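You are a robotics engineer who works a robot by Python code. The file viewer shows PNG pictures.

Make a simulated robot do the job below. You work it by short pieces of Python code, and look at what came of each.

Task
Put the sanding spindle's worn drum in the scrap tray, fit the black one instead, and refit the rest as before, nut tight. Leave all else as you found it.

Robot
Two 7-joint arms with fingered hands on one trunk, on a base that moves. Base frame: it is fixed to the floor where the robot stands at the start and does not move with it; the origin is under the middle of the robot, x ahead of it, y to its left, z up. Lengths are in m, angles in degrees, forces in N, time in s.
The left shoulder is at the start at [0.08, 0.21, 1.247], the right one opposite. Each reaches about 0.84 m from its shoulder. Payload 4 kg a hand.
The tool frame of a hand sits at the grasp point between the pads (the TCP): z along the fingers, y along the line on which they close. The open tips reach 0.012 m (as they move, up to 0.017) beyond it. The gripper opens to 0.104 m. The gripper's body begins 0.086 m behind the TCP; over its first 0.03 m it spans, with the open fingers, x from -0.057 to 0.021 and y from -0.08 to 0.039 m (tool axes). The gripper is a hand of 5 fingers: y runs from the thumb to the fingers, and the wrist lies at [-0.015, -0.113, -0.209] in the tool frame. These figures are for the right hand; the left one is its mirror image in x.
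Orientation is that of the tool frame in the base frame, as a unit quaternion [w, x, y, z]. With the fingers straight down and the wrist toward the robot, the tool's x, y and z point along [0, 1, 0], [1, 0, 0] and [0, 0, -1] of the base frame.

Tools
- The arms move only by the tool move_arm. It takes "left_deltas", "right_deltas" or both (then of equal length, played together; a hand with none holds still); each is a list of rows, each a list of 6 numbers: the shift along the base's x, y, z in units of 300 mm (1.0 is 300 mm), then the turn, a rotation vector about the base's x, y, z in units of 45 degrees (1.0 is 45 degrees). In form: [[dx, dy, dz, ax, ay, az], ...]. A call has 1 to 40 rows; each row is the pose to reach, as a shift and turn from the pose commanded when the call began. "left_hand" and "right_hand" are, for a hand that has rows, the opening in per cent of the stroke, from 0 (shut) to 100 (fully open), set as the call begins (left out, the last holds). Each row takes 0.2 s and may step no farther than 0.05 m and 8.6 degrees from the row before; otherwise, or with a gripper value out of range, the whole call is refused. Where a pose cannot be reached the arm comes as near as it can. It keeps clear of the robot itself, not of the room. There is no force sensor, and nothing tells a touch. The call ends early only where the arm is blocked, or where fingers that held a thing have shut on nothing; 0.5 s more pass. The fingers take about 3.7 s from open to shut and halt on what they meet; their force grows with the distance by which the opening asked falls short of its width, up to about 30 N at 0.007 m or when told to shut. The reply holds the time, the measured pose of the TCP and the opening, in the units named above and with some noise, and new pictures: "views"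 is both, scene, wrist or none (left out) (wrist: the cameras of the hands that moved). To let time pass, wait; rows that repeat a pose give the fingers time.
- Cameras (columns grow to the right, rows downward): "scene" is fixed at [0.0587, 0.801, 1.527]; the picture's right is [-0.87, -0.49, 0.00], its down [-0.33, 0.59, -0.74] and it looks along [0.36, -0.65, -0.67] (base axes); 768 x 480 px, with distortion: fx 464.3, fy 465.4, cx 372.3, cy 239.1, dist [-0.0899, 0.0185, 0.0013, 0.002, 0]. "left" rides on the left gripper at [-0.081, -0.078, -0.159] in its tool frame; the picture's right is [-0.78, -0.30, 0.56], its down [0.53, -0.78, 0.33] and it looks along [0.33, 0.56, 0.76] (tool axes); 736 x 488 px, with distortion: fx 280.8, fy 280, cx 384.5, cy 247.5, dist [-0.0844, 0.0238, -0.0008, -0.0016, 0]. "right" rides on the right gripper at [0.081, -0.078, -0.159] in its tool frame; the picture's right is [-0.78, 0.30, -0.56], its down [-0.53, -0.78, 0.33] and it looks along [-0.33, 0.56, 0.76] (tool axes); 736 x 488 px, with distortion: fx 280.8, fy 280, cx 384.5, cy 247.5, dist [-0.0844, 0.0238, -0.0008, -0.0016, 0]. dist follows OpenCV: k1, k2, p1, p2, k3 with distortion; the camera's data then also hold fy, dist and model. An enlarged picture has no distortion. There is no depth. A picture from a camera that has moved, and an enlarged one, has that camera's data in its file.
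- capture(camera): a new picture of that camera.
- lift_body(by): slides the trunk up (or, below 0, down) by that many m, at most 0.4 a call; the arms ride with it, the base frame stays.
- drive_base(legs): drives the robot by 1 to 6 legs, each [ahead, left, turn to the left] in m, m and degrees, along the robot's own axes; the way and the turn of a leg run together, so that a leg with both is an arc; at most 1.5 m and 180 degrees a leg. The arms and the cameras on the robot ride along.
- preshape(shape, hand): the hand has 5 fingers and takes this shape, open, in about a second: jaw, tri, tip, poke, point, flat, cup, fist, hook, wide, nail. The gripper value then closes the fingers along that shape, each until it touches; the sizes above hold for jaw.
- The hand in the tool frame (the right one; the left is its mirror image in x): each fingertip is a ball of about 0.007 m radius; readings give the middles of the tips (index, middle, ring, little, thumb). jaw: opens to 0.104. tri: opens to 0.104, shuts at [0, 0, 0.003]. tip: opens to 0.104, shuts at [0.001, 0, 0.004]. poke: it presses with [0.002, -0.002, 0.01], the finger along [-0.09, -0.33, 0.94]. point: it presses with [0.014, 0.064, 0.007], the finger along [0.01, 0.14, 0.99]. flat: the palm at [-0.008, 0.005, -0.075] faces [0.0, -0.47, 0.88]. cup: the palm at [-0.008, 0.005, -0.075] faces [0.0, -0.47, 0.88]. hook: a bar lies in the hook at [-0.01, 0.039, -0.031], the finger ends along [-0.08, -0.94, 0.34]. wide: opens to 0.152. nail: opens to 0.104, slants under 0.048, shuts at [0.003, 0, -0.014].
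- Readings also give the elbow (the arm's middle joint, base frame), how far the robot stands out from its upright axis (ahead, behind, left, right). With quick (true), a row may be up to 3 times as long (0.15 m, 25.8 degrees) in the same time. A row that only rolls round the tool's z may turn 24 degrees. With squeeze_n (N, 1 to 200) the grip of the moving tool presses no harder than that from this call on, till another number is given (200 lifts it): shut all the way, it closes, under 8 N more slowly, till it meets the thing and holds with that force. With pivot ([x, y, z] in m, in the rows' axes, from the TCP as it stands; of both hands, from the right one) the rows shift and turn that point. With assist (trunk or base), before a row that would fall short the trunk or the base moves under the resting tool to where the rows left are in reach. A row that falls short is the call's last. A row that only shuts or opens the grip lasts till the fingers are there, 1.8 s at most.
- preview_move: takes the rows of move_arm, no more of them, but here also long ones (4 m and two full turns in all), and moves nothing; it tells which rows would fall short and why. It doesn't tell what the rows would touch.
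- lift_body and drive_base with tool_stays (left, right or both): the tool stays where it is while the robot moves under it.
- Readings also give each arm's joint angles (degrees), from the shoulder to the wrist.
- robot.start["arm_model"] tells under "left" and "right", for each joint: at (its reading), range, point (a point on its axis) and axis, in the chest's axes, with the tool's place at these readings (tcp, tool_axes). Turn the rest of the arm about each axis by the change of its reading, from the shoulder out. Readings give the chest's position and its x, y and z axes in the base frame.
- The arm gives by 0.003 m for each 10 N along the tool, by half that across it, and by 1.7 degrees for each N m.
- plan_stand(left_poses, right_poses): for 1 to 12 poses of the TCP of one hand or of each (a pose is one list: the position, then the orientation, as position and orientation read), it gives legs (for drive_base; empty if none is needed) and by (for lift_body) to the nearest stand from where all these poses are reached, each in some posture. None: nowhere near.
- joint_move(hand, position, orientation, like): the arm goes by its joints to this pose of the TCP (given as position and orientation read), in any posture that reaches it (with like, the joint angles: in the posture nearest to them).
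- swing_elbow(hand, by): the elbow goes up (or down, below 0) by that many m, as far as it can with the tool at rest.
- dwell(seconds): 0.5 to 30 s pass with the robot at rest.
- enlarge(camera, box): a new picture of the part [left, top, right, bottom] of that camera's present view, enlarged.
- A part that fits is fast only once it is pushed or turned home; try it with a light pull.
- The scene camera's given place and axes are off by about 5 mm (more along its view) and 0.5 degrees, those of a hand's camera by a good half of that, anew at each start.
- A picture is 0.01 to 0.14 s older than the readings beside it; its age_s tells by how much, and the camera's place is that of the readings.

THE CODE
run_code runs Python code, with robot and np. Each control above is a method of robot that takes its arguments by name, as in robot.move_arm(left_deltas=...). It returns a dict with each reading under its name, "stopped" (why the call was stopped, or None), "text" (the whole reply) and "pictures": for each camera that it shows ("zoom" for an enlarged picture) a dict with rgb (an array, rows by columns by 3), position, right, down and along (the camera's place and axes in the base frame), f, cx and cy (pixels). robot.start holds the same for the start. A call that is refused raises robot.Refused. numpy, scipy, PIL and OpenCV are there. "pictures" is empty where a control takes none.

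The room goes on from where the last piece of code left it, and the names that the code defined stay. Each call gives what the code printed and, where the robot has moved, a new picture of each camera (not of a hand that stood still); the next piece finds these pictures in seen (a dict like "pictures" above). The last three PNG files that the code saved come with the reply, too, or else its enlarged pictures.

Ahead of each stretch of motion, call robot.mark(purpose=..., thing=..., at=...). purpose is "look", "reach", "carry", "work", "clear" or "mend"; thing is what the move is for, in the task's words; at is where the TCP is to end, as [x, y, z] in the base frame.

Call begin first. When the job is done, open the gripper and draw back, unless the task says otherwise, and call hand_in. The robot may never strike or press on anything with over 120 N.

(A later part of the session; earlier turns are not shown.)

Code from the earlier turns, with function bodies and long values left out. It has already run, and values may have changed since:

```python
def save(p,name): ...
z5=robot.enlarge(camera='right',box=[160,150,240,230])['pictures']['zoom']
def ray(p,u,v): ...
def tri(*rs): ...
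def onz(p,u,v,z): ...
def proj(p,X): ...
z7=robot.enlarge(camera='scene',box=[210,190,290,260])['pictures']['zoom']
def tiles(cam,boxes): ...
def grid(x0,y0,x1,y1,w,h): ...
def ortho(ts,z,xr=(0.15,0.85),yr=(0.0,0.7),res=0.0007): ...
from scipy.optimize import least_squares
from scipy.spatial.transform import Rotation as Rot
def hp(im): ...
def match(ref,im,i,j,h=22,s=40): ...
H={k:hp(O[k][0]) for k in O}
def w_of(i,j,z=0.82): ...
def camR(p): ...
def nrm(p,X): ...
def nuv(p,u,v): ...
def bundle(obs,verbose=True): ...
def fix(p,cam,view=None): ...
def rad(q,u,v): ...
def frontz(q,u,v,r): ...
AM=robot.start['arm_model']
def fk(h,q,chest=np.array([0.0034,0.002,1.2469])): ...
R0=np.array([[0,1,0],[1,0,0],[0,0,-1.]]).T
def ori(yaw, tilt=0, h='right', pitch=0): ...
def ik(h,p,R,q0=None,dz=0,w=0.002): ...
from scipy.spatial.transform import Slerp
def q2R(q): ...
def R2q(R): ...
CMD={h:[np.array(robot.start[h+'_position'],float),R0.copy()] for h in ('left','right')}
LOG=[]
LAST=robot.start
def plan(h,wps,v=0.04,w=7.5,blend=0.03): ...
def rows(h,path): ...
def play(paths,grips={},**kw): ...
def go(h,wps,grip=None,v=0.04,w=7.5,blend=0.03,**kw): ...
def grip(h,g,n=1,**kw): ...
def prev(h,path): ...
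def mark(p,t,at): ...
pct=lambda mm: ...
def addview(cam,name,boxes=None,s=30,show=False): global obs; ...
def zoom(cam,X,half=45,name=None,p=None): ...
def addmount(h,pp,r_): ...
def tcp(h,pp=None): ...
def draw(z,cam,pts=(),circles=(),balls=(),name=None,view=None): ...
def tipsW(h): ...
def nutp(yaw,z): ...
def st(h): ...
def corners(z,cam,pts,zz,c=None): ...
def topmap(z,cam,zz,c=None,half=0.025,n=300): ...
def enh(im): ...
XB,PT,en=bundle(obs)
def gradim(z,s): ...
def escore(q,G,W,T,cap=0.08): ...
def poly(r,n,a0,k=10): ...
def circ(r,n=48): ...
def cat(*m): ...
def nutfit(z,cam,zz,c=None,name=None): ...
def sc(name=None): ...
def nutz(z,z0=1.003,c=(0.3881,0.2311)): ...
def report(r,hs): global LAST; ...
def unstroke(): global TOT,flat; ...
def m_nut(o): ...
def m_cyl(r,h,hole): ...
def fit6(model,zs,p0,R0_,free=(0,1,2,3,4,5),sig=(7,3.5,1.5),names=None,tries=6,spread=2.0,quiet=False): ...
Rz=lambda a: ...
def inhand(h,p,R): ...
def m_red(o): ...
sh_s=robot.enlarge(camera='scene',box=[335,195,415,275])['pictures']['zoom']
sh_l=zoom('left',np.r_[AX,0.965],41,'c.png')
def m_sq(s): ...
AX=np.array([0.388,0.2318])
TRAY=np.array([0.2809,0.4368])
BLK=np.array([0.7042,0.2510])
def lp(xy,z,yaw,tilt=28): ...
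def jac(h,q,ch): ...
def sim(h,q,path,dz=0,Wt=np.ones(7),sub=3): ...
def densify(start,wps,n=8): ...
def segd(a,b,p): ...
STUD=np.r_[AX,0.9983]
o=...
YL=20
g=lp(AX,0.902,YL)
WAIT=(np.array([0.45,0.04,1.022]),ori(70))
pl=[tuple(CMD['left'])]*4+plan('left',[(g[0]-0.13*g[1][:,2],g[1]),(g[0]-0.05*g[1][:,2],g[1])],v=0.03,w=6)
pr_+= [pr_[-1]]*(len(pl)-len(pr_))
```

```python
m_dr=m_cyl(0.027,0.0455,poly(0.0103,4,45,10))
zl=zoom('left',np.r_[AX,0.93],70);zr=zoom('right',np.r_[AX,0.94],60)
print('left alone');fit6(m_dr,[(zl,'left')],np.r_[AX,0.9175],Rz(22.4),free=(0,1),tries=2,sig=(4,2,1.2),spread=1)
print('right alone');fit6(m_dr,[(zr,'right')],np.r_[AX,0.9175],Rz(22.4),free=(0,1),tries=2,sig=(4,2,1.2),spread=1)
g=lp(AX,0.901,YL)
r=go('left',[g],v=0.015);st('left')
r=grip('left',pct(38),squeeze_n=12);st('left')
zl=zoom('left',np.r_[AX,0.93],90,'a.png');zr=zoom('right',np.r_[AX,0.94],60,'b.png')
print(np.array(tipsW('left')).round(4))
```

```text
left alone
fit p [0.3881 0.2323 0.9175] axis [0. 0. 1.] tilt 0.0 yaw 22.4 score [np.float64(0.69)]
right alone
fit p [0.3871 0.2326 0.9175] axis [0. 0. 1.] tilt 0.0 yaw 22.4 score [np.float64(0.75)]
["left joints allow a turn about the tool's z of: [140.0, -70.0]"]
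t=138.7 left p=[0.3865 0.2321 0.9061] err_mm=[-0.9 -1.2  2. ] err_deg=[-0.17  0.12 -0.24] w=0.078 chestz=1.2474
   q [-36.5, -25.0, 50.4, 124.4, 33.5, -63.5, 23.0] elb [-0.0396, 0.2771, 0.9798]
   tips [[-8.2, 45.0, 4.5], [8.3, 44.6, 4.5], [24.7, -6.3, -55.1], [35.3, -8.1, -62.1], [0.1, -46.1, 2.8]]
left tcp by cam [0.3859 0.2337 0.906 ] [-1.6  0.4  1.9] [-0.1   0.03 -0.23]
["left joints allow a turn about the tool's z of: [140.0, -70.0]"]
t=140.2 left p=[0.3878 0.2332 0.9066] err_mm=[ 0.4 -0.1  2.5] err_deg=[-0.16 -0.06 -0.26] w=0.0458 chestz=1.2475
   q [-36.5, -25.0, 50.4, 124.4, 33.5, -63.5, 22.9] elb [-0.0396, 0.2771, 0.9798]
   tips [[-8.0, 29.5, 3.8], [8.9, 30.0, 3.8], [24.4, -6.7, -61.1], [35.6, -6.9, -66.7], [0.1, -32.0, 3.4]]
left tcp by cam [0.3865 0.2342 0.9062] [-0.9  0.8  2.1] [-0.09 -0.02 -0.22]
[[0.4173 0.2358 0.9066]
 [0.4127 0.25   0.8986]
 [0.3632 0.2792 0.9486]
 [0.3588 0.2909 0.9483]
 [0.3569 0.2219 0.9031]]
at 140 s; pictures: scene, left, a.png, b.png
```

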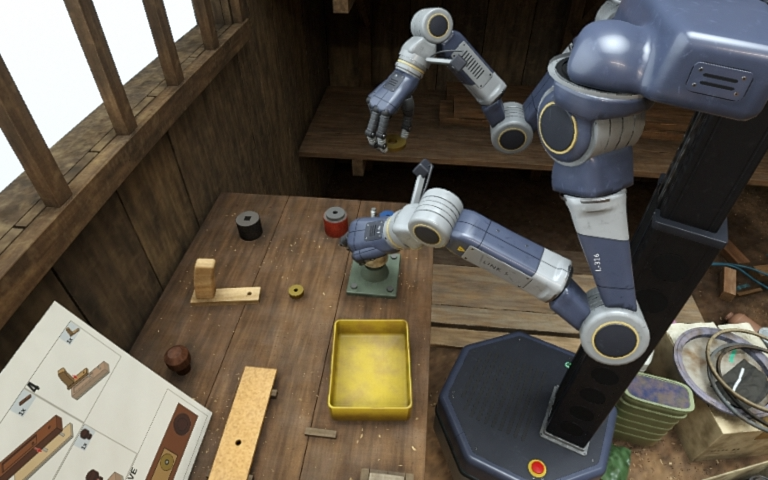

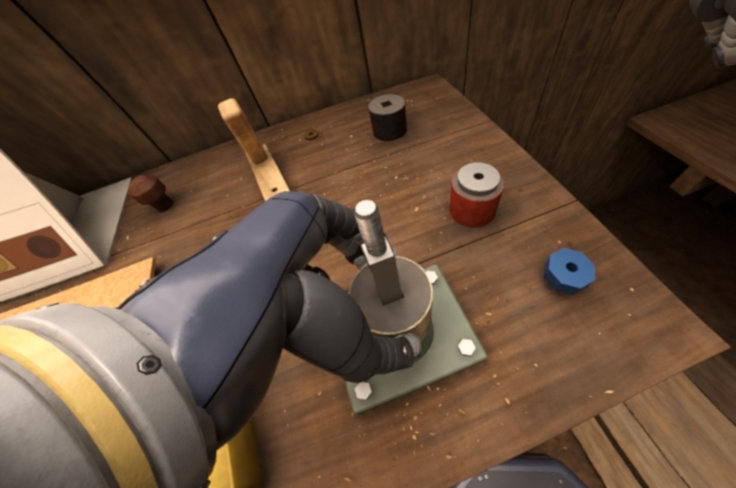

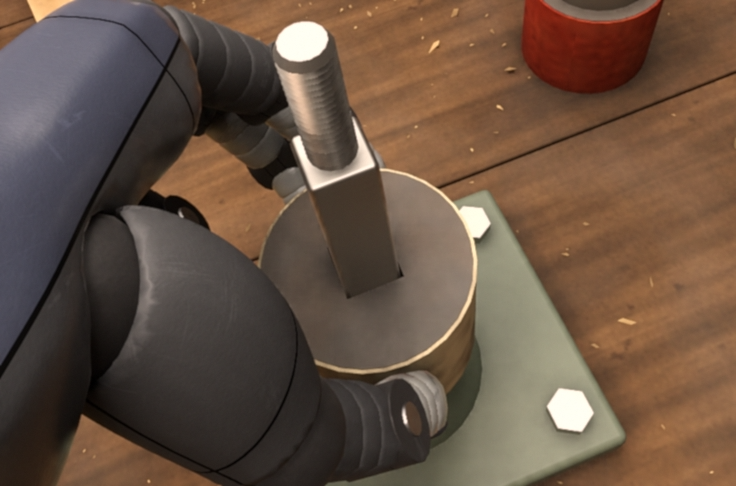

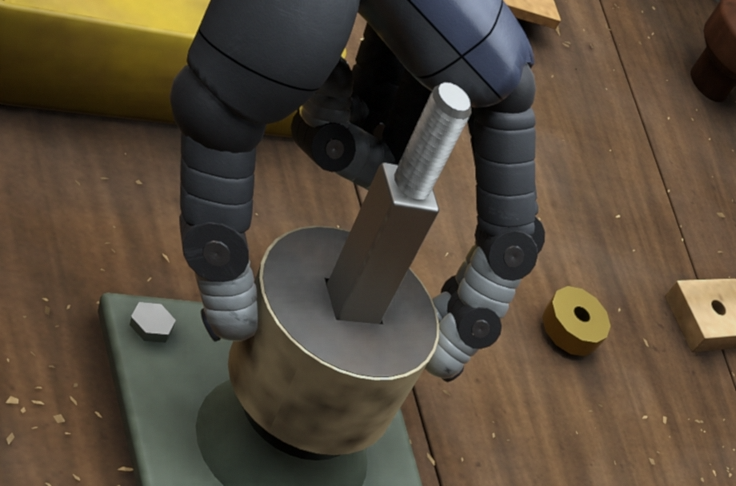

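```python
worn0=(zl,zr);pw0,Rw0=fit6(m_dr,[(zl,'left'),(zr,'right')],np.r_[AX,0.9175],Rz(22.4),tries=2,sig=(3,1.2),spread=.5);G_SEAT=[x.copy() for x in CMD['left']]
mark('carry','worn drum',np.r_[TRAY,0.858])
r=go('left',[(CMD['left'][0]+[0,0,0.14],None)],v=0.009);st('left')
zl=zoom('left',np.r_[AX,1.04],80);zr=zoom('right',np.r_[AX,1.01],55)
pw1,Rw1=fit6(m_dr,[(zl,'left'),(zr,'right')],np.r_[AX,1.056],Rz(22.4),tries=3,sig=(4,2,1.2),spread=1,names=['a.png','b.png'])
worn1=(zl,zr)
```

```text
fit p [0.3877 0.2337 0.916 ] axis [ 0.008 -0.01   1.   ] tilt 0.7 yaw 22.8 score [np.float64(0.54), np.float64(0.67)]
["left joints allow a turn about the tool's z of: [230.0, 0.0]"]
t=144.3 left p=[0.3877 0.2319 1.0468] err_mm=[ 0.3 -1.4  2.7] err_deg=[-0.1   0.07 -0.13] w=0.0452 chestz=1.247
   q [-5.1, 18.0, 36.1, 136.8, 21.8, -115.6, 12.4] elb [0.1565, 0.1909, 0.9587]
   tips [[-8.5, 29.0, 4.3], [8.9, 30.0, 3.8], [25.1, -4.5, -66.4], [37.7, -4.8, -71.0], [0.0, -33.2, 3.1]]
left tcp by cam [0.3879 0.2313 1.0454] [ 0.4 -2.   1.3] [-0.01  0.07 -0.07]
fit p [0.3876 0.2308 1.057 ] axis [0.031 0.003 1.   ] tilt 1.8 yaw 23.7 score [np.float64(0.66), np.float64(0.48)]
at 144 s; pictures: scene, left, a.png, b.png
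```

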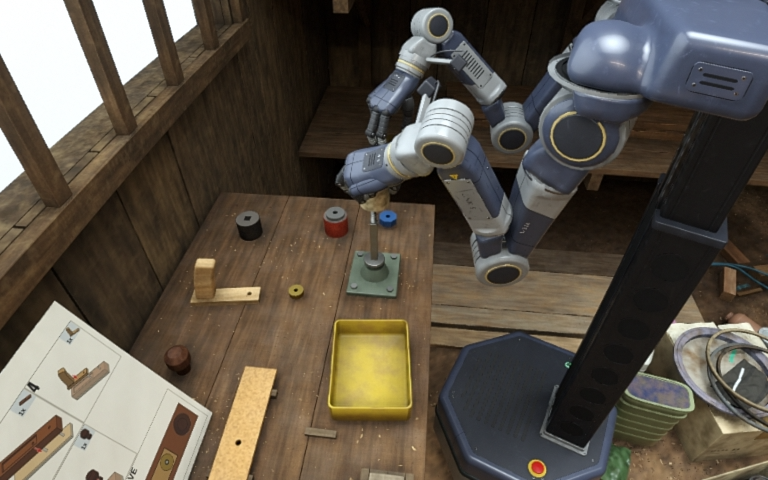

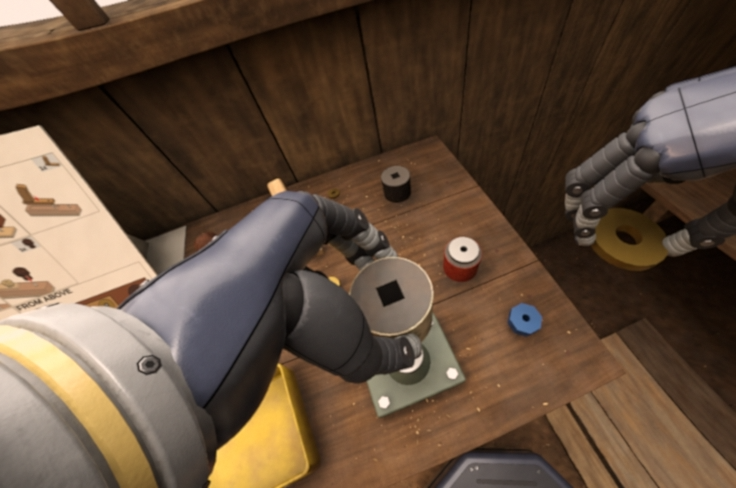

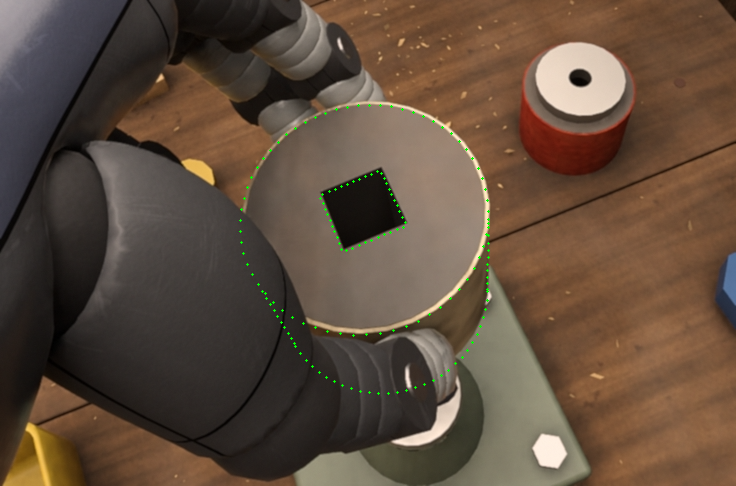

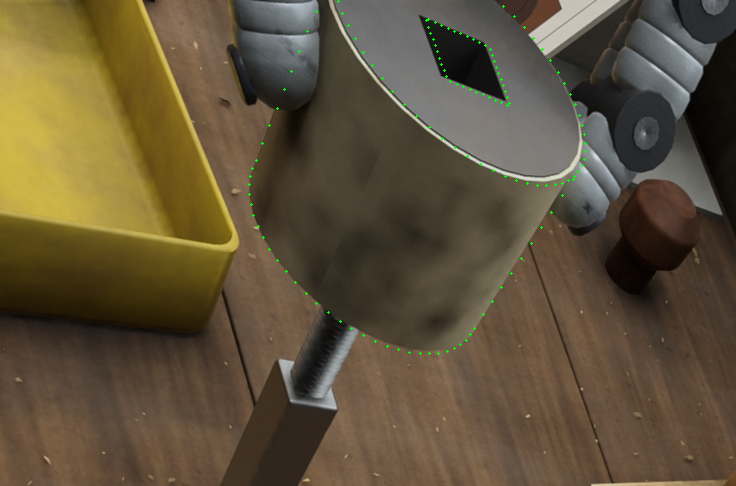

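```python
worn_h=inhand('left',pw1,Rw1);G_UP=[x.copy() for x in CMD['left']]
es=np.array([np.cos(np.radians(28.4)),np.sin(np.radians(28.4))]);el=np.array([-es[1],es[0]])
TP=TRAY-0.003*es-0.012*el
gt=lp(TP,0.8535,10)
path=plan('left',[lp(TP,1.04,12),(gt[0]+[0,0,0.022],gt[1])],v=0.03,blend=0.07)+[(gt[0]+[0,0,z],gt[1]) for z in (0.013,0.007,0.003,0)]
prev('left',path)
o=sim('left',LAST['left_joint angles'],path);print(o[-1],min(x[1][2] for x in o))
mark('carry','worn drum',gt[0])
r=play({'left':path});st('left')
zl=zoom('left',np.r_[TP,0.86],110);zr=zoom('right',np.r_[TP,0.86],45)
pw2,Rw2=fit6(m_dr,[(zl,'left')],np.r_[TP,0.869],Rz(13),tries=3,sig=(4,2,1.2),spread=1,names=['a.png']);save(zr,'b.png')
zoom('scene',np.r_[TP,0.86],70,'c.png');
```

```text
every row is in reach
left fingertips at the last pose, as now bent (base frame): [[0.313, 0.421, 0.858], [0.312, 0.436, 0.85], [0.269, 0.476, 0.905], [0.267, 0.489, 0.903], [0.251, 0.418, 0.855]]
(array([ 103.43450314,   10.03107409,  -30.39999555,   93.90797782,
         51.35255715, -101.8596323 ,  -42.40021479]), array([0.06322948, 0.24240667, 0.94914968]), array([0.15253186, 0.51659228, 1.03424907]), np.float64(7.602783507715618e-10)) 0.9491496783732246
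["left joints allow a turn about the tool's z of: [150.0, -90.0]"]
t=148.6 left p=[0.2854 0.4275 0.8577] err_mm=[1.7 1.1 1.1] err_deg=[-0.29  0.24 -0.2 ] w=0.0456 chestz=1.2475
   q [93.2, 9.5, -18.5, 94.4, 49.7, -103.8, -43.1] elb [0.0682, 0.2425, 0.9491]
   tips [[-8.6, 29.6, 3.7], [8.3, 28.3, 4.1], [25.1, -4.5, -66.4], [37.7, -4.8, -71.0], [-1.9, -32.8, 3.0]]
left tcp by cam [0.2837 0.4263 0.8579] [-0.  -0.1  1.3] [-0.36  0.17 -0.17]
fit p [0.2863 0.4258 0.8636] axis [-0.052  0.054  0.997] tilt 4.3 yaw 11.9 score [np.float64(0.74)]
at 149 s; pictures: scene, left, a.png, b.png, c.png
```

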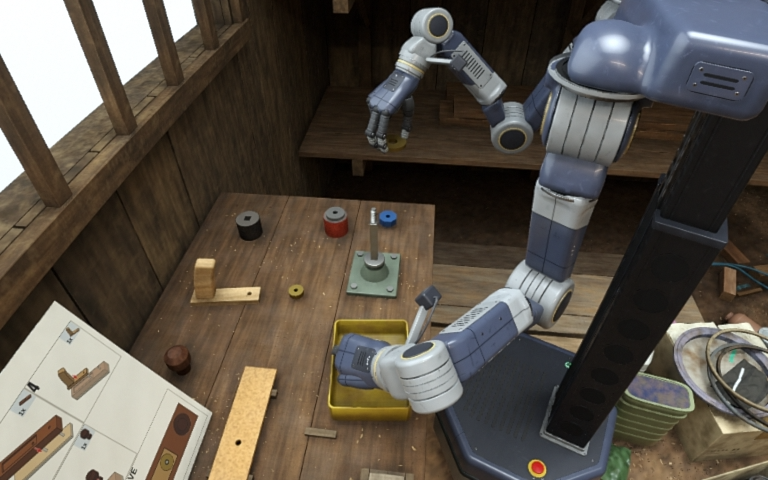

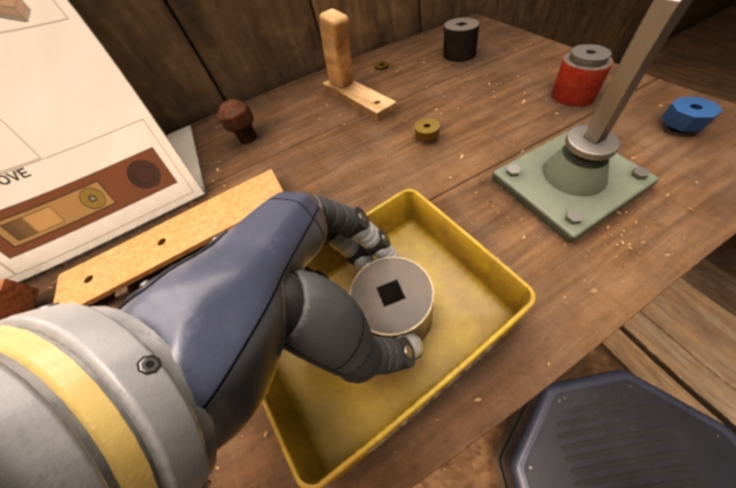

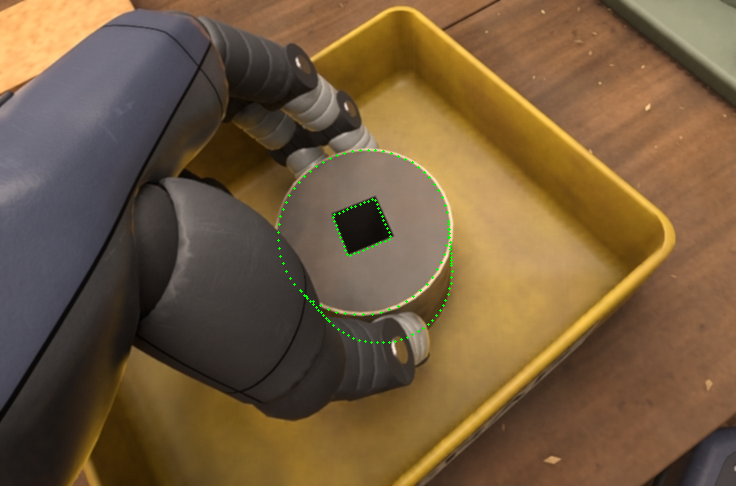

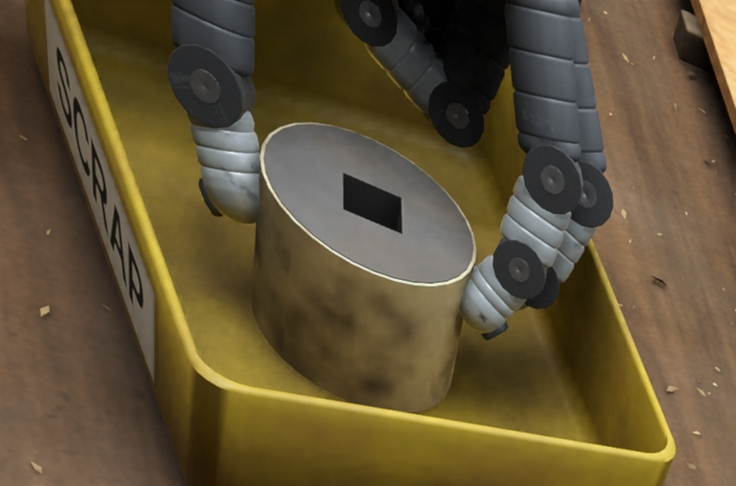

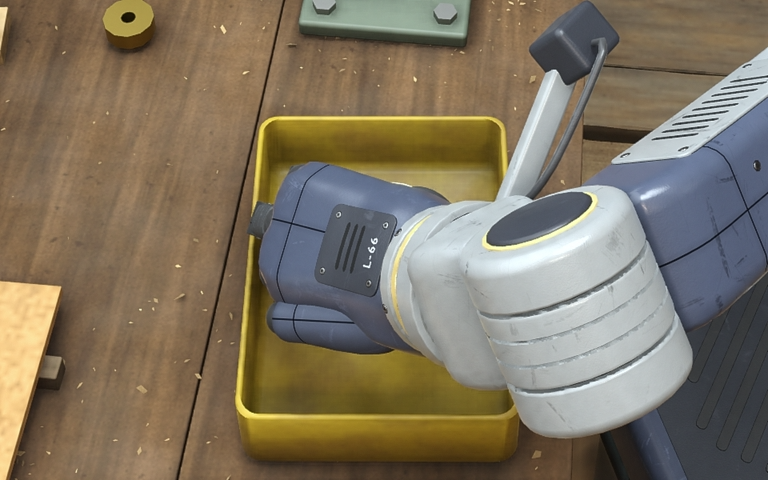

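```python
fit6(m_cyl(0.0268,0.0455,poly(0.0103,4,45,10)),[(zl,'left'),(zr,'right')],np.r_[TP,0.869],Rz(13),tries=3,sig=(4,2,1.2),spread=1)
for yaw in (0,5,10,20):
    gb=lp(BLK,0.850,yaw)
    wps=[(gt[0]+[0,0,0.12],gt[1]),lp((0.5,0.36),1.0,yaw),(gb[0]+[0,0,0.1],gb[1]),gb,(gb[0]+[0,0,0.15],gb[1]),lp((0.5,0.24),1.045,yaw),lp(AX,1.04,20),lp(AX,0.901,20)]
    o=sim('left',LAST['left_joint angles'],densify(tuple(CMD['left']),wps))
    print('yaw',yaw,'min clearance',min(segd(x[1],x[2],STUD) for x in o).round(3),'maxerr',max(x[3] for x in o))
    for k in (0,1,3,5,6,7): x=o[8*k+7];print('  ',k,x[0].round(0),x[1].round(2),x[2].round(2),round(x[3],3))
    prev('left',wps)
```

```text
fit p [0.2827 0.4248 0.8705] axis [ 0.001 -0.016  1.   ] tilt 0.9 yaw 13.4 score [np.float64(0.58), np.float64(0.88)]
yaw 0 min clearance 0.117 maxerr 5.69059556460428e-07
   0 [  98.   22.  -26.  106.   62. -114.  -21.] [0.06 0.3  0.96] [0.15 0.52 1.15] 0.0
   1 [ 64.  42. -34.  87.  61. -90.  -3.] [0.15 0.38 1.01] [0.39 0.47 1.18] 0.0
   3 [ 24.  56. -32.  26.  66. -50. -18.] [0.3  0.32 1.07] [0.59 0.36 1.03] 0.0
   5 [ 55.  41. -39. 104.  55. -92.  19.] [0.18 0.37 1.01] [0.39 0.35 1.23] 0.0
   6 [  68.   18.  -42.  136.   37. -104.   31.] [0.1  0.29 0.96] [0.24 0.3  1.22] 0.0
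   7 [ 74. -18. -37. 124.  24. -80. -10.] [0.04 0.11 0.97] [0.24 0.3  1.08] 0.0
every row is in reach
left fingertips at the last pose, as now bent (base frame): [[0.418, 0.232, 0.906], [0.412, 0.247, 0.898], [0.364, 0.28, 0.952], [0.36, 0.292, 0.951], [0.357, 0.218, 0.903]]
yaw 5 min clearance 0.112 maxerr 3.7588897562206624e-07
   0 [  98.   22.  -26.  106.   62. -114.  -21.] [0.06 0.3  0.96] [0.15 0.52 1.15] 0.0
   1 [ 65.  40. -35.  90.  58. -89.   1.] [0.15 0.38 1.01] [0.38 0.46 1.18] 0.0
   3 [ 26.  53. -34.  33.  61. -48.  -9.] [0.28 0.32 1.06] [0.58 0.35 1.03] 0.0
   5 [ 55.  39. -39. 107.  51. -91.  24.] [0.17 0.36 1.01] [0.38 0.34 1.23] 0.0
   6 [  68.   18.  -42.  136.   37. -104.   31.] [0.1  0.29 0.96] [0.24 0.3  1.22] 0.0
   7 [ 74. -18. -37. 124.  24. -80. -10.] [0.04 0.11 0.97] [0.24 0.3  1.08] 0.0
every row is in reach
left fingertips at the last pose, as now bent (base frame): [[0.418, 0.232, 0.906], [0.412, 0.247, 0.898], [0.364, 0.28, 0.952], [0.36, 0.292, 0.951], [0.357, 0.218, 0.903]]
yaw 10 min clearance 0.107 maxerr 2.723733804840737e-07
   0 [  98.   22.  -26.  106.   62. -114.  -21.] [0.06 0.3  0.96] [0.15 0.52 1.15] 0.0
   1 [ 65.  38. -35.  94.  54. -88.   6.] [0.14 0.37 1.  ] [0.37 0.45 1.18] 0.0
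   3 [ 27.  51. -36.  38.  55. -45.   1.] [0.27 0.32 1.05] [0.57 0.34 1.03] 0.0
   5 [ 54.  38. -40. 110.  46. -91.  29.] [0.17 0.36 1.  ] [0.37 0.33 1.23] 0.0
   6 [  68.   18.  -42.  136.   37. -104.   31.] [0.1  0.29 0.96] [0.24 0.3  1.22] 0.0
   7 [ 74. -18. -36. 124.  24. -80. -10.] [0.04 0.11 0.97] [0.24 0.3  1.08] 0.0
every row is in reach
left fingertips at the last pose, as now bent (base frame): [[0.418, 0.232, 0.906], [0.412, 0.247, 0.898], [0.364, 0.28, 0.952], [0.36, 0.292, 0.951], [0.357, 0.218, 0.903]]
yaw 20 min clearance 0.094 maxerr 1.7548572511599684e-07
   0 [  98.   22.  -26.  106.   62. -114.  -21.] [0.06 0.3  0.96] [0.15 0.52 1.15] 0.0
   1 [ 66.  34. -36. 100.  46. -86.  16.] [0.13 0.36 0.99] [0.35 0.43 1.18] 0.0
   3 [ 29.  47. -39.  46.  42. -43.  22.] [0.26 0.32 1.03] [0.56 0.32 1.03] 0.0
   5 [ 53.  35. -41. 114.  36. -92.  39.] [0.17 0.35 0.99] [0.35 0.31 1.23] 0.0
   6 [  67.   18.  -42.  136.   37. -104.   31.] [0.1  0.29 0.96] [0.24 0.3  1.22] 0.0
   7 [ 73. -18. -36. 124.  25. -80.  -9.] [0.04 0.11 0.97] [0.24 0.3  1.08] 0.0
every row is in reach
left fingertips at the last pose, as now bent (base frame): [[0.418, 0.232, 0.906], [0.412, 0.247, 0.898], [0.364, 0.28, 0.952], [0.36, 0.292, 0.951], [0.357, 0.218, 0.903]]
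at 149 s; pictures: scene
```

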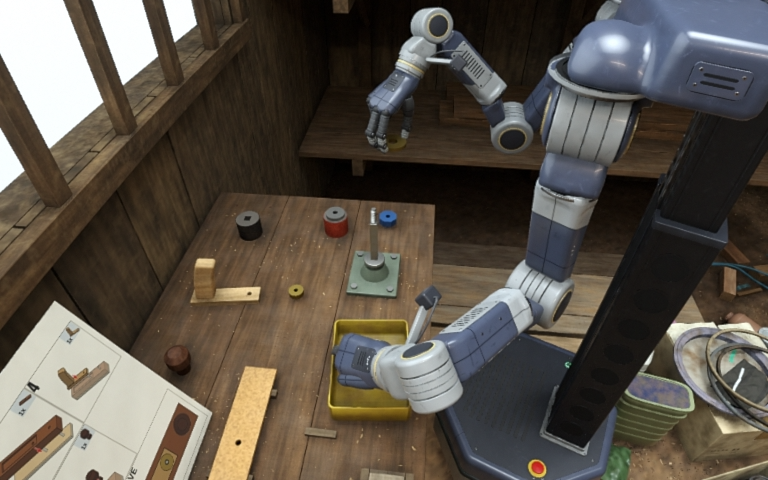

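```python
mark('clear','worn drum',gt[0]+[0,0,0.1])
r=grip('left',pct(66))
gb=lp(BLK,0.8495,10)
mark('reach','black drum',gb[0])
r=go('left',[(gt[0]+[0,0,0.11],gt[1]),lp((0.5,0.355),0.975,10),(gb[0]+[0,0,0.11],gb[1]),(gb[0]+[0,0,0.045],gb[1])],v=0.035,blend=0.05);st('left')
zl=zoom('left',np.r_[BLK,0.86],80);zs_=zoom('scene',np.r_[BLK,0.86],40)
pb,Rb=fit6(m_dr,[(zl,'left')],np.r_[BLK,0.8662],Rz(24),free=(0,1,5),tries=3,sig=(4,2,1.2),spread=1,names=['a.png'])
fit6(m_dr,[(zl,'left'),(z5,'right'),(z7,'scene')],np.r_[BLK,0.8662],Rz(24),free=(0,1,2,5),tries=3,sig=(4,2,1.2),spread=1);save(zs_,'b.png')
```

```text
["left joints allow a turn about the tool's z of: [150.0, -90.0]"]
t=150.1 left p=[0.2846 0.4259 0.8575] err_mm=[ 0.9 -0.5  0.9] err_deg=[-0.29  0.28 -0.04] w=0.0676 chestz=1.2462
   q [93.1, 9.5, -18.5, 94.2, 49.6, -103.7, -43.1] elb [0.0682, 0.2425, 0.9491]
   tips [[-9.1, 39.6, 3.9], [8.4, 40.0, 3.5], [25.4, -7.2, -55.6], [36.0, -8.6, -62.2], [0.3, -40.1, 3.4]]
["left joints allow a turn about the tool's z of: [40.0, -70.0]"]
t=154.7 left p=[0.7054 0.2515 0.8965] err_mm=[ 1.5 -1.1 -1.1] err_deg=[-0.29  0.24 -0.2 ] w=0.0676 chestz=1.2464
   q [26.1, 50.7, -27.9, 46.1, 46.0, -54.2, 5.6] elb [0.2754, 0.3178, 1.0448]
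   tips [[-9.1, 39.6, 3.9], [8.4, 40.0, 3.5], [25.0, -7.1, -54.5], [36.0, -8.6, -62.2], [0.3, -40.1, 3.4]]
left tcp by cam [0.7065 0.2512 0.8973] [ 2.6 -1.4 -0.3] [-0.33  0.16 -0.12]
fit p [0.7059 0.253  0.8662] axis [0. 0. 1.] tilt 0.0 yaw 22.4 score [np.float64(0.61)]
fit p [0.7051 0.2507 0.8641] axis [0. 0. 1.] tilt 0.0 yaw 23.1 score [np.float64(0.2), np.float64(0.88), np.float64(0.92)]
at 155 s; pictures: scene, left, a.png, b.png
```

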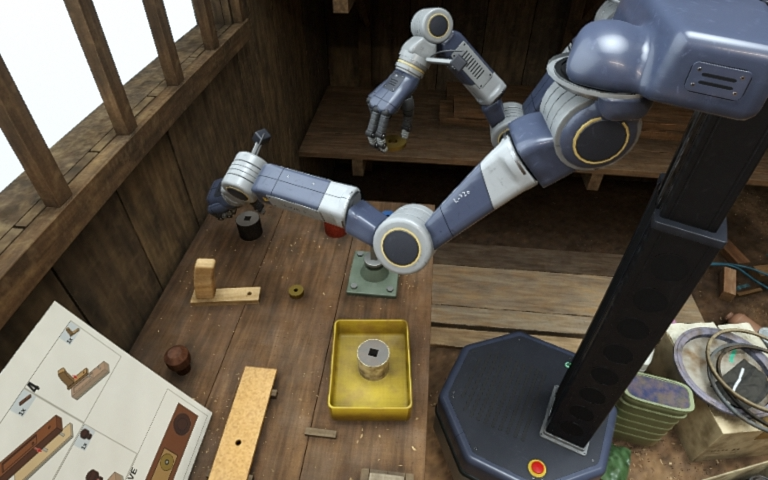

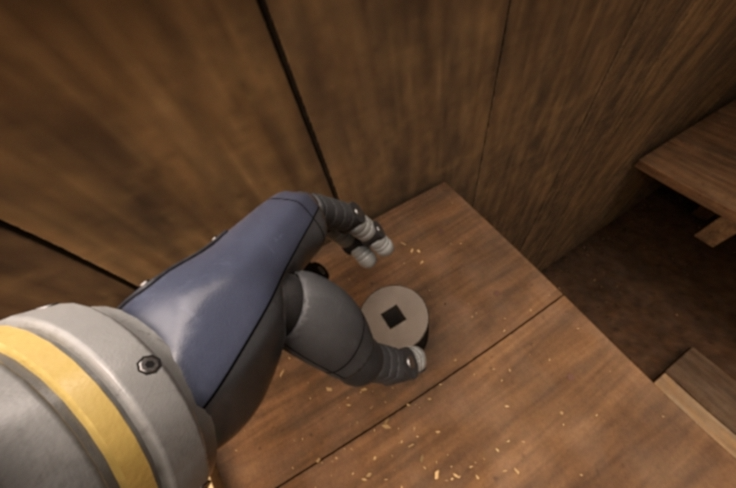

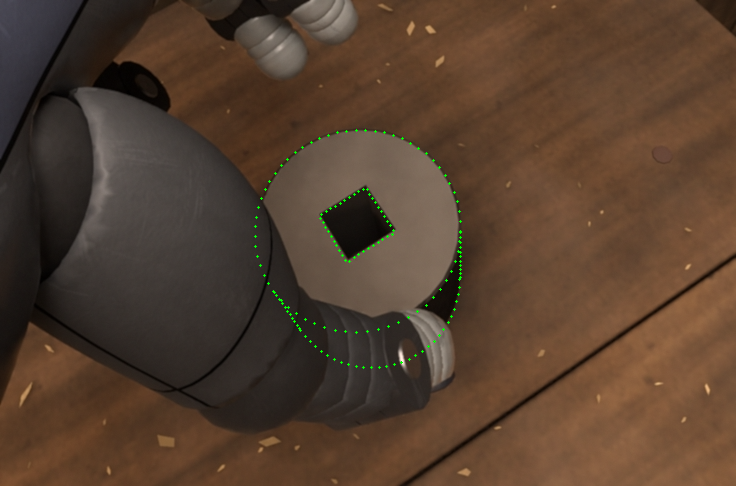

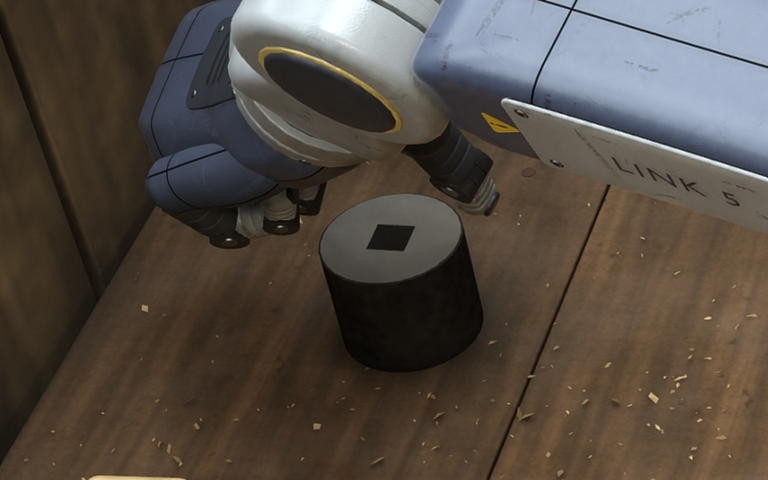

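```python
gb=(gb[0]+[-0.0002,0.0028,0],gb[1])
r=go('left',[(gb[0]+[0,0,0.025],gb[1]),gb],v=0.014,grip=pct(74));t,Rt=st('left')
zl=zoom('left',np.r_[BLK,0.86],80)
pb,Rb=fit6(m_dr,[(zl,'left')],pb,Rb,free=(0,1,5),tries=2,sig=(4,2,1.2),spread=1);off=pb-(t+Rt@[0,0,0.0035]);print(off)
if np.hypot(*off[:2])<0.003:
    r=grip('left',pct(38),squeeze_n=12);st('left')
    zl=zoom('left',np.r_[BLK,0.86],80);zs_=zoom('scene',np.r_[BLK,0.86],40,'b.png')
    pb,Rb=fit6(m_dr,[(zl,'left')],pb,Rb,free=(0,1,5),tries=3,sig=(4,2,1.2),spread=1,names=['a.png'])
```

```text
["left joints allow a turn about the tool's z of: [30.0, -70.0]"]
t=156.3 left p=[0.7031 0.252  0.8532] err_mm=[-0.6 -3.4  0.6] err_deg=[-0.29  0.24 -0.2 ] w=0.0753 chestz=1.2464
   q [24.7, 49.1, -26.6, 39.7, 48.4, -48.4, -0.3] elb [0.2723, 0.3098, 1.0368]
   tips [[-8.7, 44.2, 4.2], [7.9, 44.2, 3.9], [25.0, -7.1, -54.5], [36.0, -8.6, -62.2], [-0.6, -45.1, 2.8]]
left tcp by cam [0.7027 0.2527 0.854 ] [-1.1 -2.7  1.4] [-0.32  0.17 -0.11]
fit p [0.7044 0.2532 0.8662] axis [0. 0. 1.] tilt 0.0 yaw 23.8 score [np.float64(0.76)]
[0.00148647 0.00210633 0.01527691]
["left joints allow a turn about the tool's z of: [30.0, -70.0]"]
t=157.6 left p=[0.7032 0.2521 0.8531] err_mm=[-0.5 -3.3  0.5] err_deg=[-0.29  0.24 -0.2 ] w=0.0468 chestz=1.2464
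   q [24.7, 49.1, -26.7, 39.7, 48.3, -48.4, -0.3] elb [0.2723, 0.3098, 1.0368]
   tips [[-7.8, 28.5, 4.3], [8.4, 29.9, 4.6], [25.0, -7.8, -59.3], [35.9, -8.1, -65.3], [0.0, -32.9, 2.9]]
left tcp by cam [0.7027 0.2527 0.8538] [-1.  -2.7  1.2] [-0.3   0.17 -0.11]
fit p [0.7031 0.2534 0.8662] axis [0. 0. 1.] tilt 0.0 yaw 23.2 score [np.float64(0.7)]
at 158 s; pictures: scene, left, b.png, a.png
```

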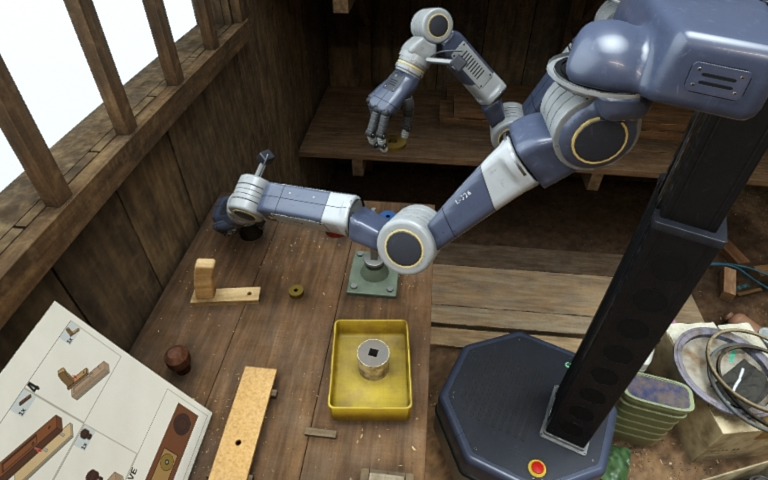

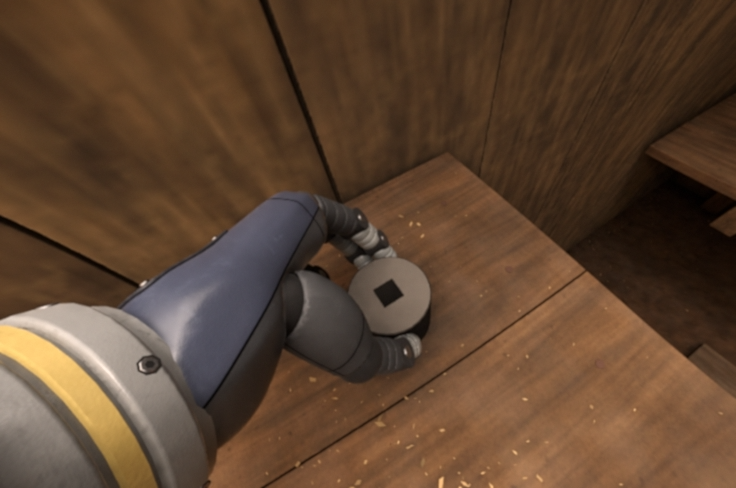

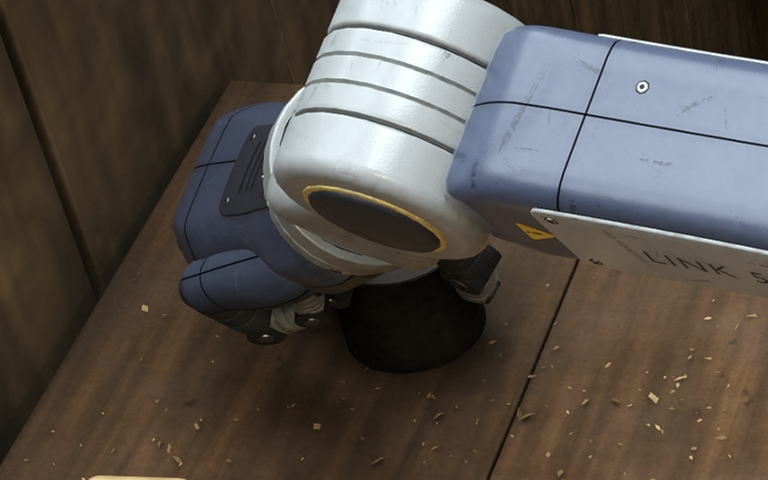

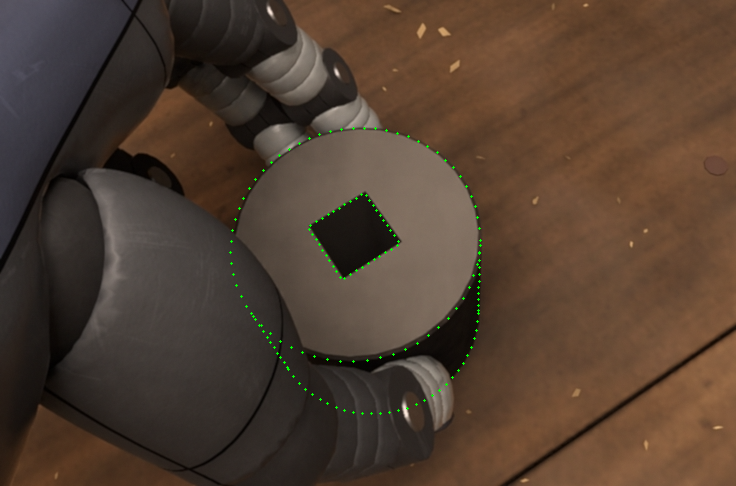

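```python
RL=ori(9.2,28,'left');hov=np.r_[AX-[0.0004,-0.0003],1.037]
mark('carry','black drum',np.r_[hov[:2],0.904])
path=plan('left',[(CMD['left'][0]+[0,0,0.12],None),((0.53,0.24,1.055),RL),(hov+[0,0,0.018],RL)],v=0.03,blend=0.05)+[(hov+[0,0,z],RL) for z in (0.012,0.006,0.002,0)]
prev('left',path)
r=play({'left':path});st('left')
def refine(cam,boxes=None,verbose=True):
    p=robot.capture(camera=cam)['pictures'][cam]
    if boxes is None: boxes=grid(100,0,480,488,200,133) if cam=='right' else grid(300,100,736,488,200,133)
    h=hp(ortho(tiles(cam,boxes),0.82)[0]);W=[];xy=[]
    for nm,X in PT.items():
        if nm[0]!='t':continue
        i,j=map(int,nm[1:].split('_'));m=match(H['left'],h,i,j,s=25)
        if m: W.append(X);xy.append(nrm(p,w_of(m[0],m[1])))
    W=np.array(W);xy=np.array(xy);q=fix(p,cam);R=camR(q)
    def f(x):
        c=(W-q['position']-x[:3])@(Rot.from_rotvec(x[3:]).as_matrix()@R);return np.r_[((c[:,:2]/c[:,2:]-xy)/0.0007).ravel(),x[:3]/0.0015,x[3:]/np.radians(0.2)]
    s=least_squares(f,np.zeros(6),loss='soft_l1',x_scale=0.001);x=s.x
    if verbose: print('refine',cam,len(W),'pts, shift mm',(x[:3]*1000).round(1),np.degrees(x[3:]).round(2),'med',np.median(abs(s.fun[:-6])).round(2))
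    pos=q['position']+x[:3];R2=Rot.from_rotvec(x[3:]).as_matrix()@R
    def F(z): z=dict(z);z['position']=pos;z['right'],z['down'],z['along']=R2.T;return z
    return F
FL=refine('left');FR=refine('right')
zl=zoom('left',np.r_[AX,1.035],80);zr=zoom('right',np.r_[AX,1.005],60);zs_=zoom('scene',np.r_[AX,0.99],40)
for z,F in ((zl,FL),(zr,FR)): fit6(m_dr,[(F(z),None)],np.r_[AX,1.05],Rz(22.4),tries=3,sig=(4,2,1.2),spread=1)
pb,Rb=fit6(m_dr,[(FL(zl),None),(FR(zr),None),(zs_,'scene')],np.r_[AX,1.05],Rz(22.4),tries=3,sig=(4,2,1.2),spread=1,names=['a.png','b.png','c.png'])
```

```text
every row is in reach
left fingertips at the last pose, as now bent (base frame): [[0.417, 0.226, 1.039], [0.416, 0.241, 1.031], [0.372, 0.279, 1.08], [0.369, 0.291, 1.079], [0.355, 0.224, 1.036]]
["left joints allow a turn about the tool's z of: [220.0, -120.0]"]
t=162.5 left p=[0.3868 0.2314 1.0371] err_mm=[-0.8 -0.7  0.1] err_deg=[0.08 0.3  0.  ] w=0.0459 chestz=1.2485
   q [57.9, 18.1, -27.8, 131.4, 44.5, -107.3, 19.1] elb [0.1124, 0.2779, 0.9576]
   tips [[-7.8, 28.5, 4.3], [8.4, 29.9, 4.6], [25.0, -4.2, -66.1], [37.4, -4.9, -72.1], [0.0, -32.9, 2.9]]
left tcp by cam [0.3875 0.2316 1.0381] [-0.1 -0.5  1.1] [ 0.08  0.33 -0.06]
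refine left 98 pts, shift mm [-1.3 -1.5 -1.1] [-0.07  0.04 -0.04] med 0.18
refine right 113 pts, shift mm [ 1.2 -0.4 -0.5] [-0.08  0.03  0.04] med 0.27
fit p [0.3878 0.2311 1.0464] axis [-0.009  0.022  1.   ] tilt 1.4 yaw 21.9 score [np.float64(0.74)]
fit p [0.3868 0.2325 1.0486] axis [ 0.019 -0.002  1.   ] tilt 1.1 yaw 23.8 score [np.float64(0.85)]
fit p [0.3864 0.231  1.0497] axis [0.014 0.016 1.   ] tilt 1.2 yaw 22.7 score [np.float64(0.68), np.float64(0.8), np.float64(0.4)]
at 163 s; pictures: scene, left, a.png, b.png, c.png
```

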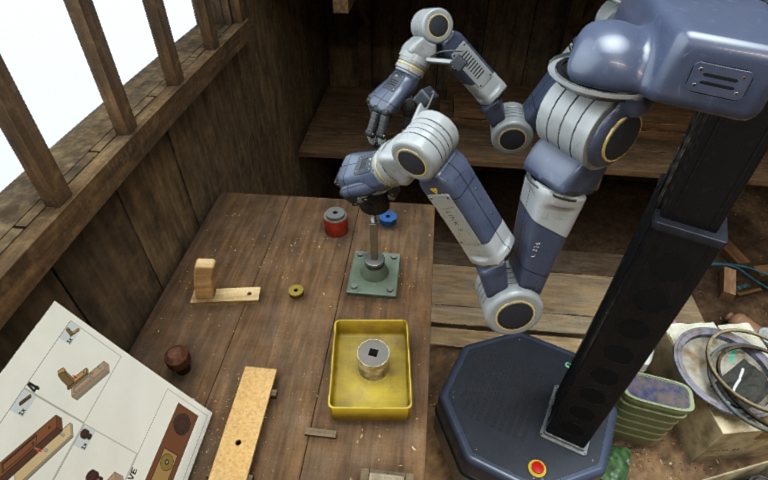

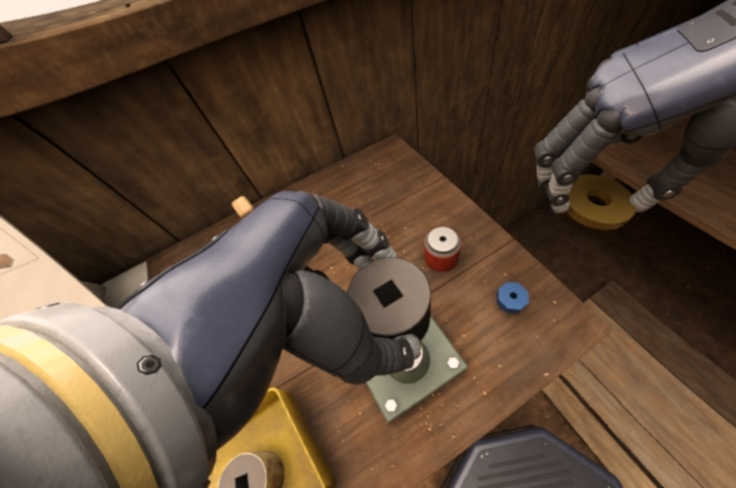

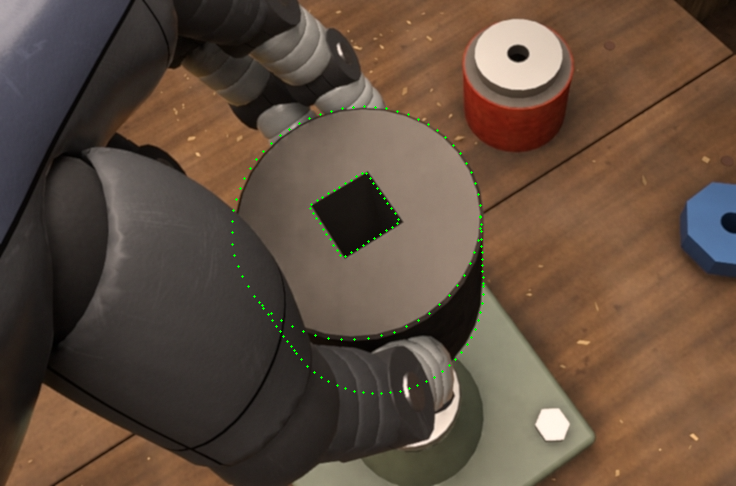

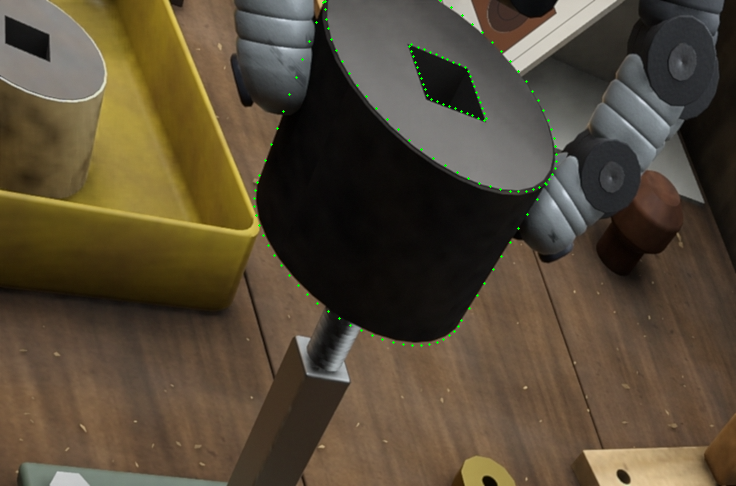

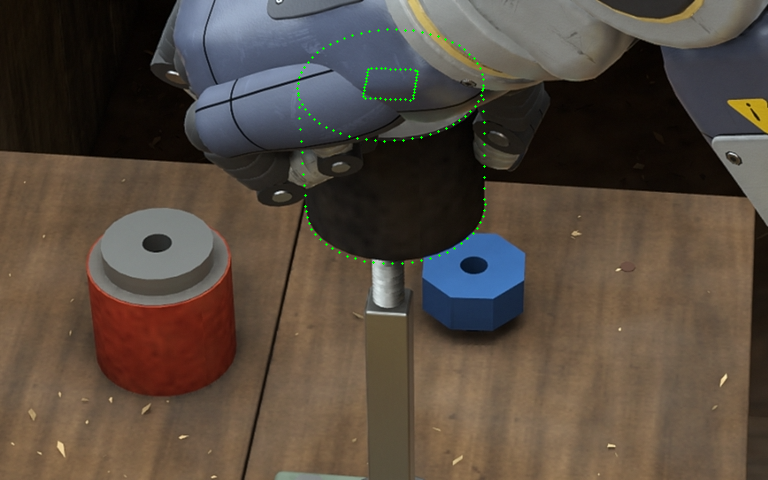

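```python
def m_shaft(o):
    s=0.013;a=np.radians(45+90*np.arange(4));V=(s/np.sqrt(2)-0.0002)*np.c_[np.cos(a),np.sin(a),0*a]
    lat=V@np.array([-o[1],o[0],0]);ms=[]
    for i in (lat.argmin(),lat.argmax()): ms.append((V[i]-np.outer(np.linspace(0.002,0.04,20),[0,0,1]),np.tile([0,0,1.],(20,1))))
    return cat(poly(0.0126/np.sqrt(2),4,45,6),*ms)
psh,Rsh=fit6(m_shaft,[(FR(zr),None),(zs_,'scene')],np.r_[AX,0.9665],Rz(22.4),free=(0,1,2),sig=(3,1.2),tries=3,spread=.5)
fit6(m_shaft,[(sh_l,'left'),(sh_s,'scene')],np.r_[AX,0.9665],Rz(22.4),free=(0,1,2),sig=(3,1.2),tries=3,spread=.5)
for r_,h_ in ((0.027,0.045),(0.0267,0.045),(0.0267,0.044)):
    def mm(o): 
        W,T=m_cyl(r_,h_,poly(0.0104,4,45,10))(o);W[:64,:2]*=(r_-0.0006)/r_;return W,T
    p_,R_=fit6(mm,[(FL(zl),None),(FR(zr),None),(zs_,'scene')],pb,Rb,tries=2,sig=(3,1.2),spread=.5);print(r_,h_,'bottom',(p_-h_*R_[:,2]).round(4))
```

```text
fit p [0.3879 0.232  0.9665] axis [0. 0. 1.] tilt 0.0 yaw 22.4 score [np.float64(0.89), np.float64(0.6)]
fit p [0.3878 0.232  0.9671] axis [0. 0. 1.] tilt 0.0 yaw 22.4 score [np.float64(0.87), np.float64(0.61)]
fit p [0.386  0.2306 1.0498] axis [0.008 0.006 1.   ] tilt 0.6 yaw 22.6 score [np.float64(0.71), np.float64(0.86), np.float64(0.45)]
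0.027 0.045 bottom [0.3856 0.2303 1.0048]
fit p [0.3862 0.2303 1.0497] axis [ 0.004 -0.008  1.   ] tilt 0.5 yaw 23.1 score [np.float64(0.74), np.float64(0.87), np.float64(0.44)]
0.0267 0.045 bottom [0.386  0.2307 1.0047]
fit p [0.3862 0.2305 1.0496] axis [0.002 0.003 1.   ] tilt 0.2 yaw 23.1 score [np.float64(0.73), np.float64(0.85), np.float64(0.44)]
0.0267 0.044 bottom [0.3861 0.2304 1.0056]
at 163 s; pictures: none, as the robot has not moved
```

```python
def m_blk(o):
    W,T=m_cyl(0.0268,0.045,poly(0.0104,4,45,10))(o);W[:64,:2]*=0.0262/0.0268;return W,T
mark('work','black drum',np.r_[hov[:2],0.904])
RL=ori(8.8,28,'left');c=CMD['left'][0]+[0.002,0.0014,0]
r=play({'left':[(c+[0,0,-z],RL) for z in (0.001,0.003,0.006,0.010,0.015,0.020,0.025,0.029,0.032,0.034)]});st('left')
FL=refine('left');FR=refine('right')
zl=zoom('left',np.r_[AX,1.0],80);zr=zoom('right',np.r_[AX,0.98],60);zs_=zoom('scene',np.r_[AX,0.97],40)
pb,Rb=fit6(m_blk,[(FL(zl),None),(FR(zr),None),(zs_,'scene')],np.r_[AX,1.0157],Rz(22.4),tries=3,sig=(4,2,1.2),spread=1,names=['a.png','b.png','c.png']);print('bottom',(pb-0.045*Rb[:,2]).round(4))
```

```text
["left joints allow a turn about the tool's z of: [210.0, -30.0]"]
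t=164.9 left p=[0.3891 0.2327 1.0052] err_mm=[-0.5 -0.8  2.2] err_deg=[-0.01  0.23 -0.16] w=0.0459 chestz=1.2485
   q [59.4, 9.9, -28.3, 129.3, 40.4, -102.5, 9.9] elb [0.0883, 0.2418, 0.9491]
   tips [[-7.8, 28.5, 4.3], [8.4, 29.9, 4.6], [25.0, -4.2, -66.1], [37.4, -4.9, -72.1], [0.0, -32.9, 2.9]]
left tcp by cam [0.3883 0.2328 1.0039] [-1.3 -0.7  0.9] [-0.05  0.32 -0.23]
refine left 99 pts, shift mm [-1.2 -1.3 -0.2] [-0.    0.1   0.07] med 0.29
refine right 106 pts, shift mm [ 1.1 -0.3 -0.5] [-0.09  0.02  0.03] med 0.26
fit p [0.3868 0.2321 1.0162] axis [0.001 0.005 1.   ] tilt 0.3 yaw 21.2 score [np.float64(0.74), np.float64(0.94), np.float64(0.4)]
bottom [0.3867 0.2319 0.9712]
at 165 s; pictures: scene, left, a.png, b.png, c.png
```

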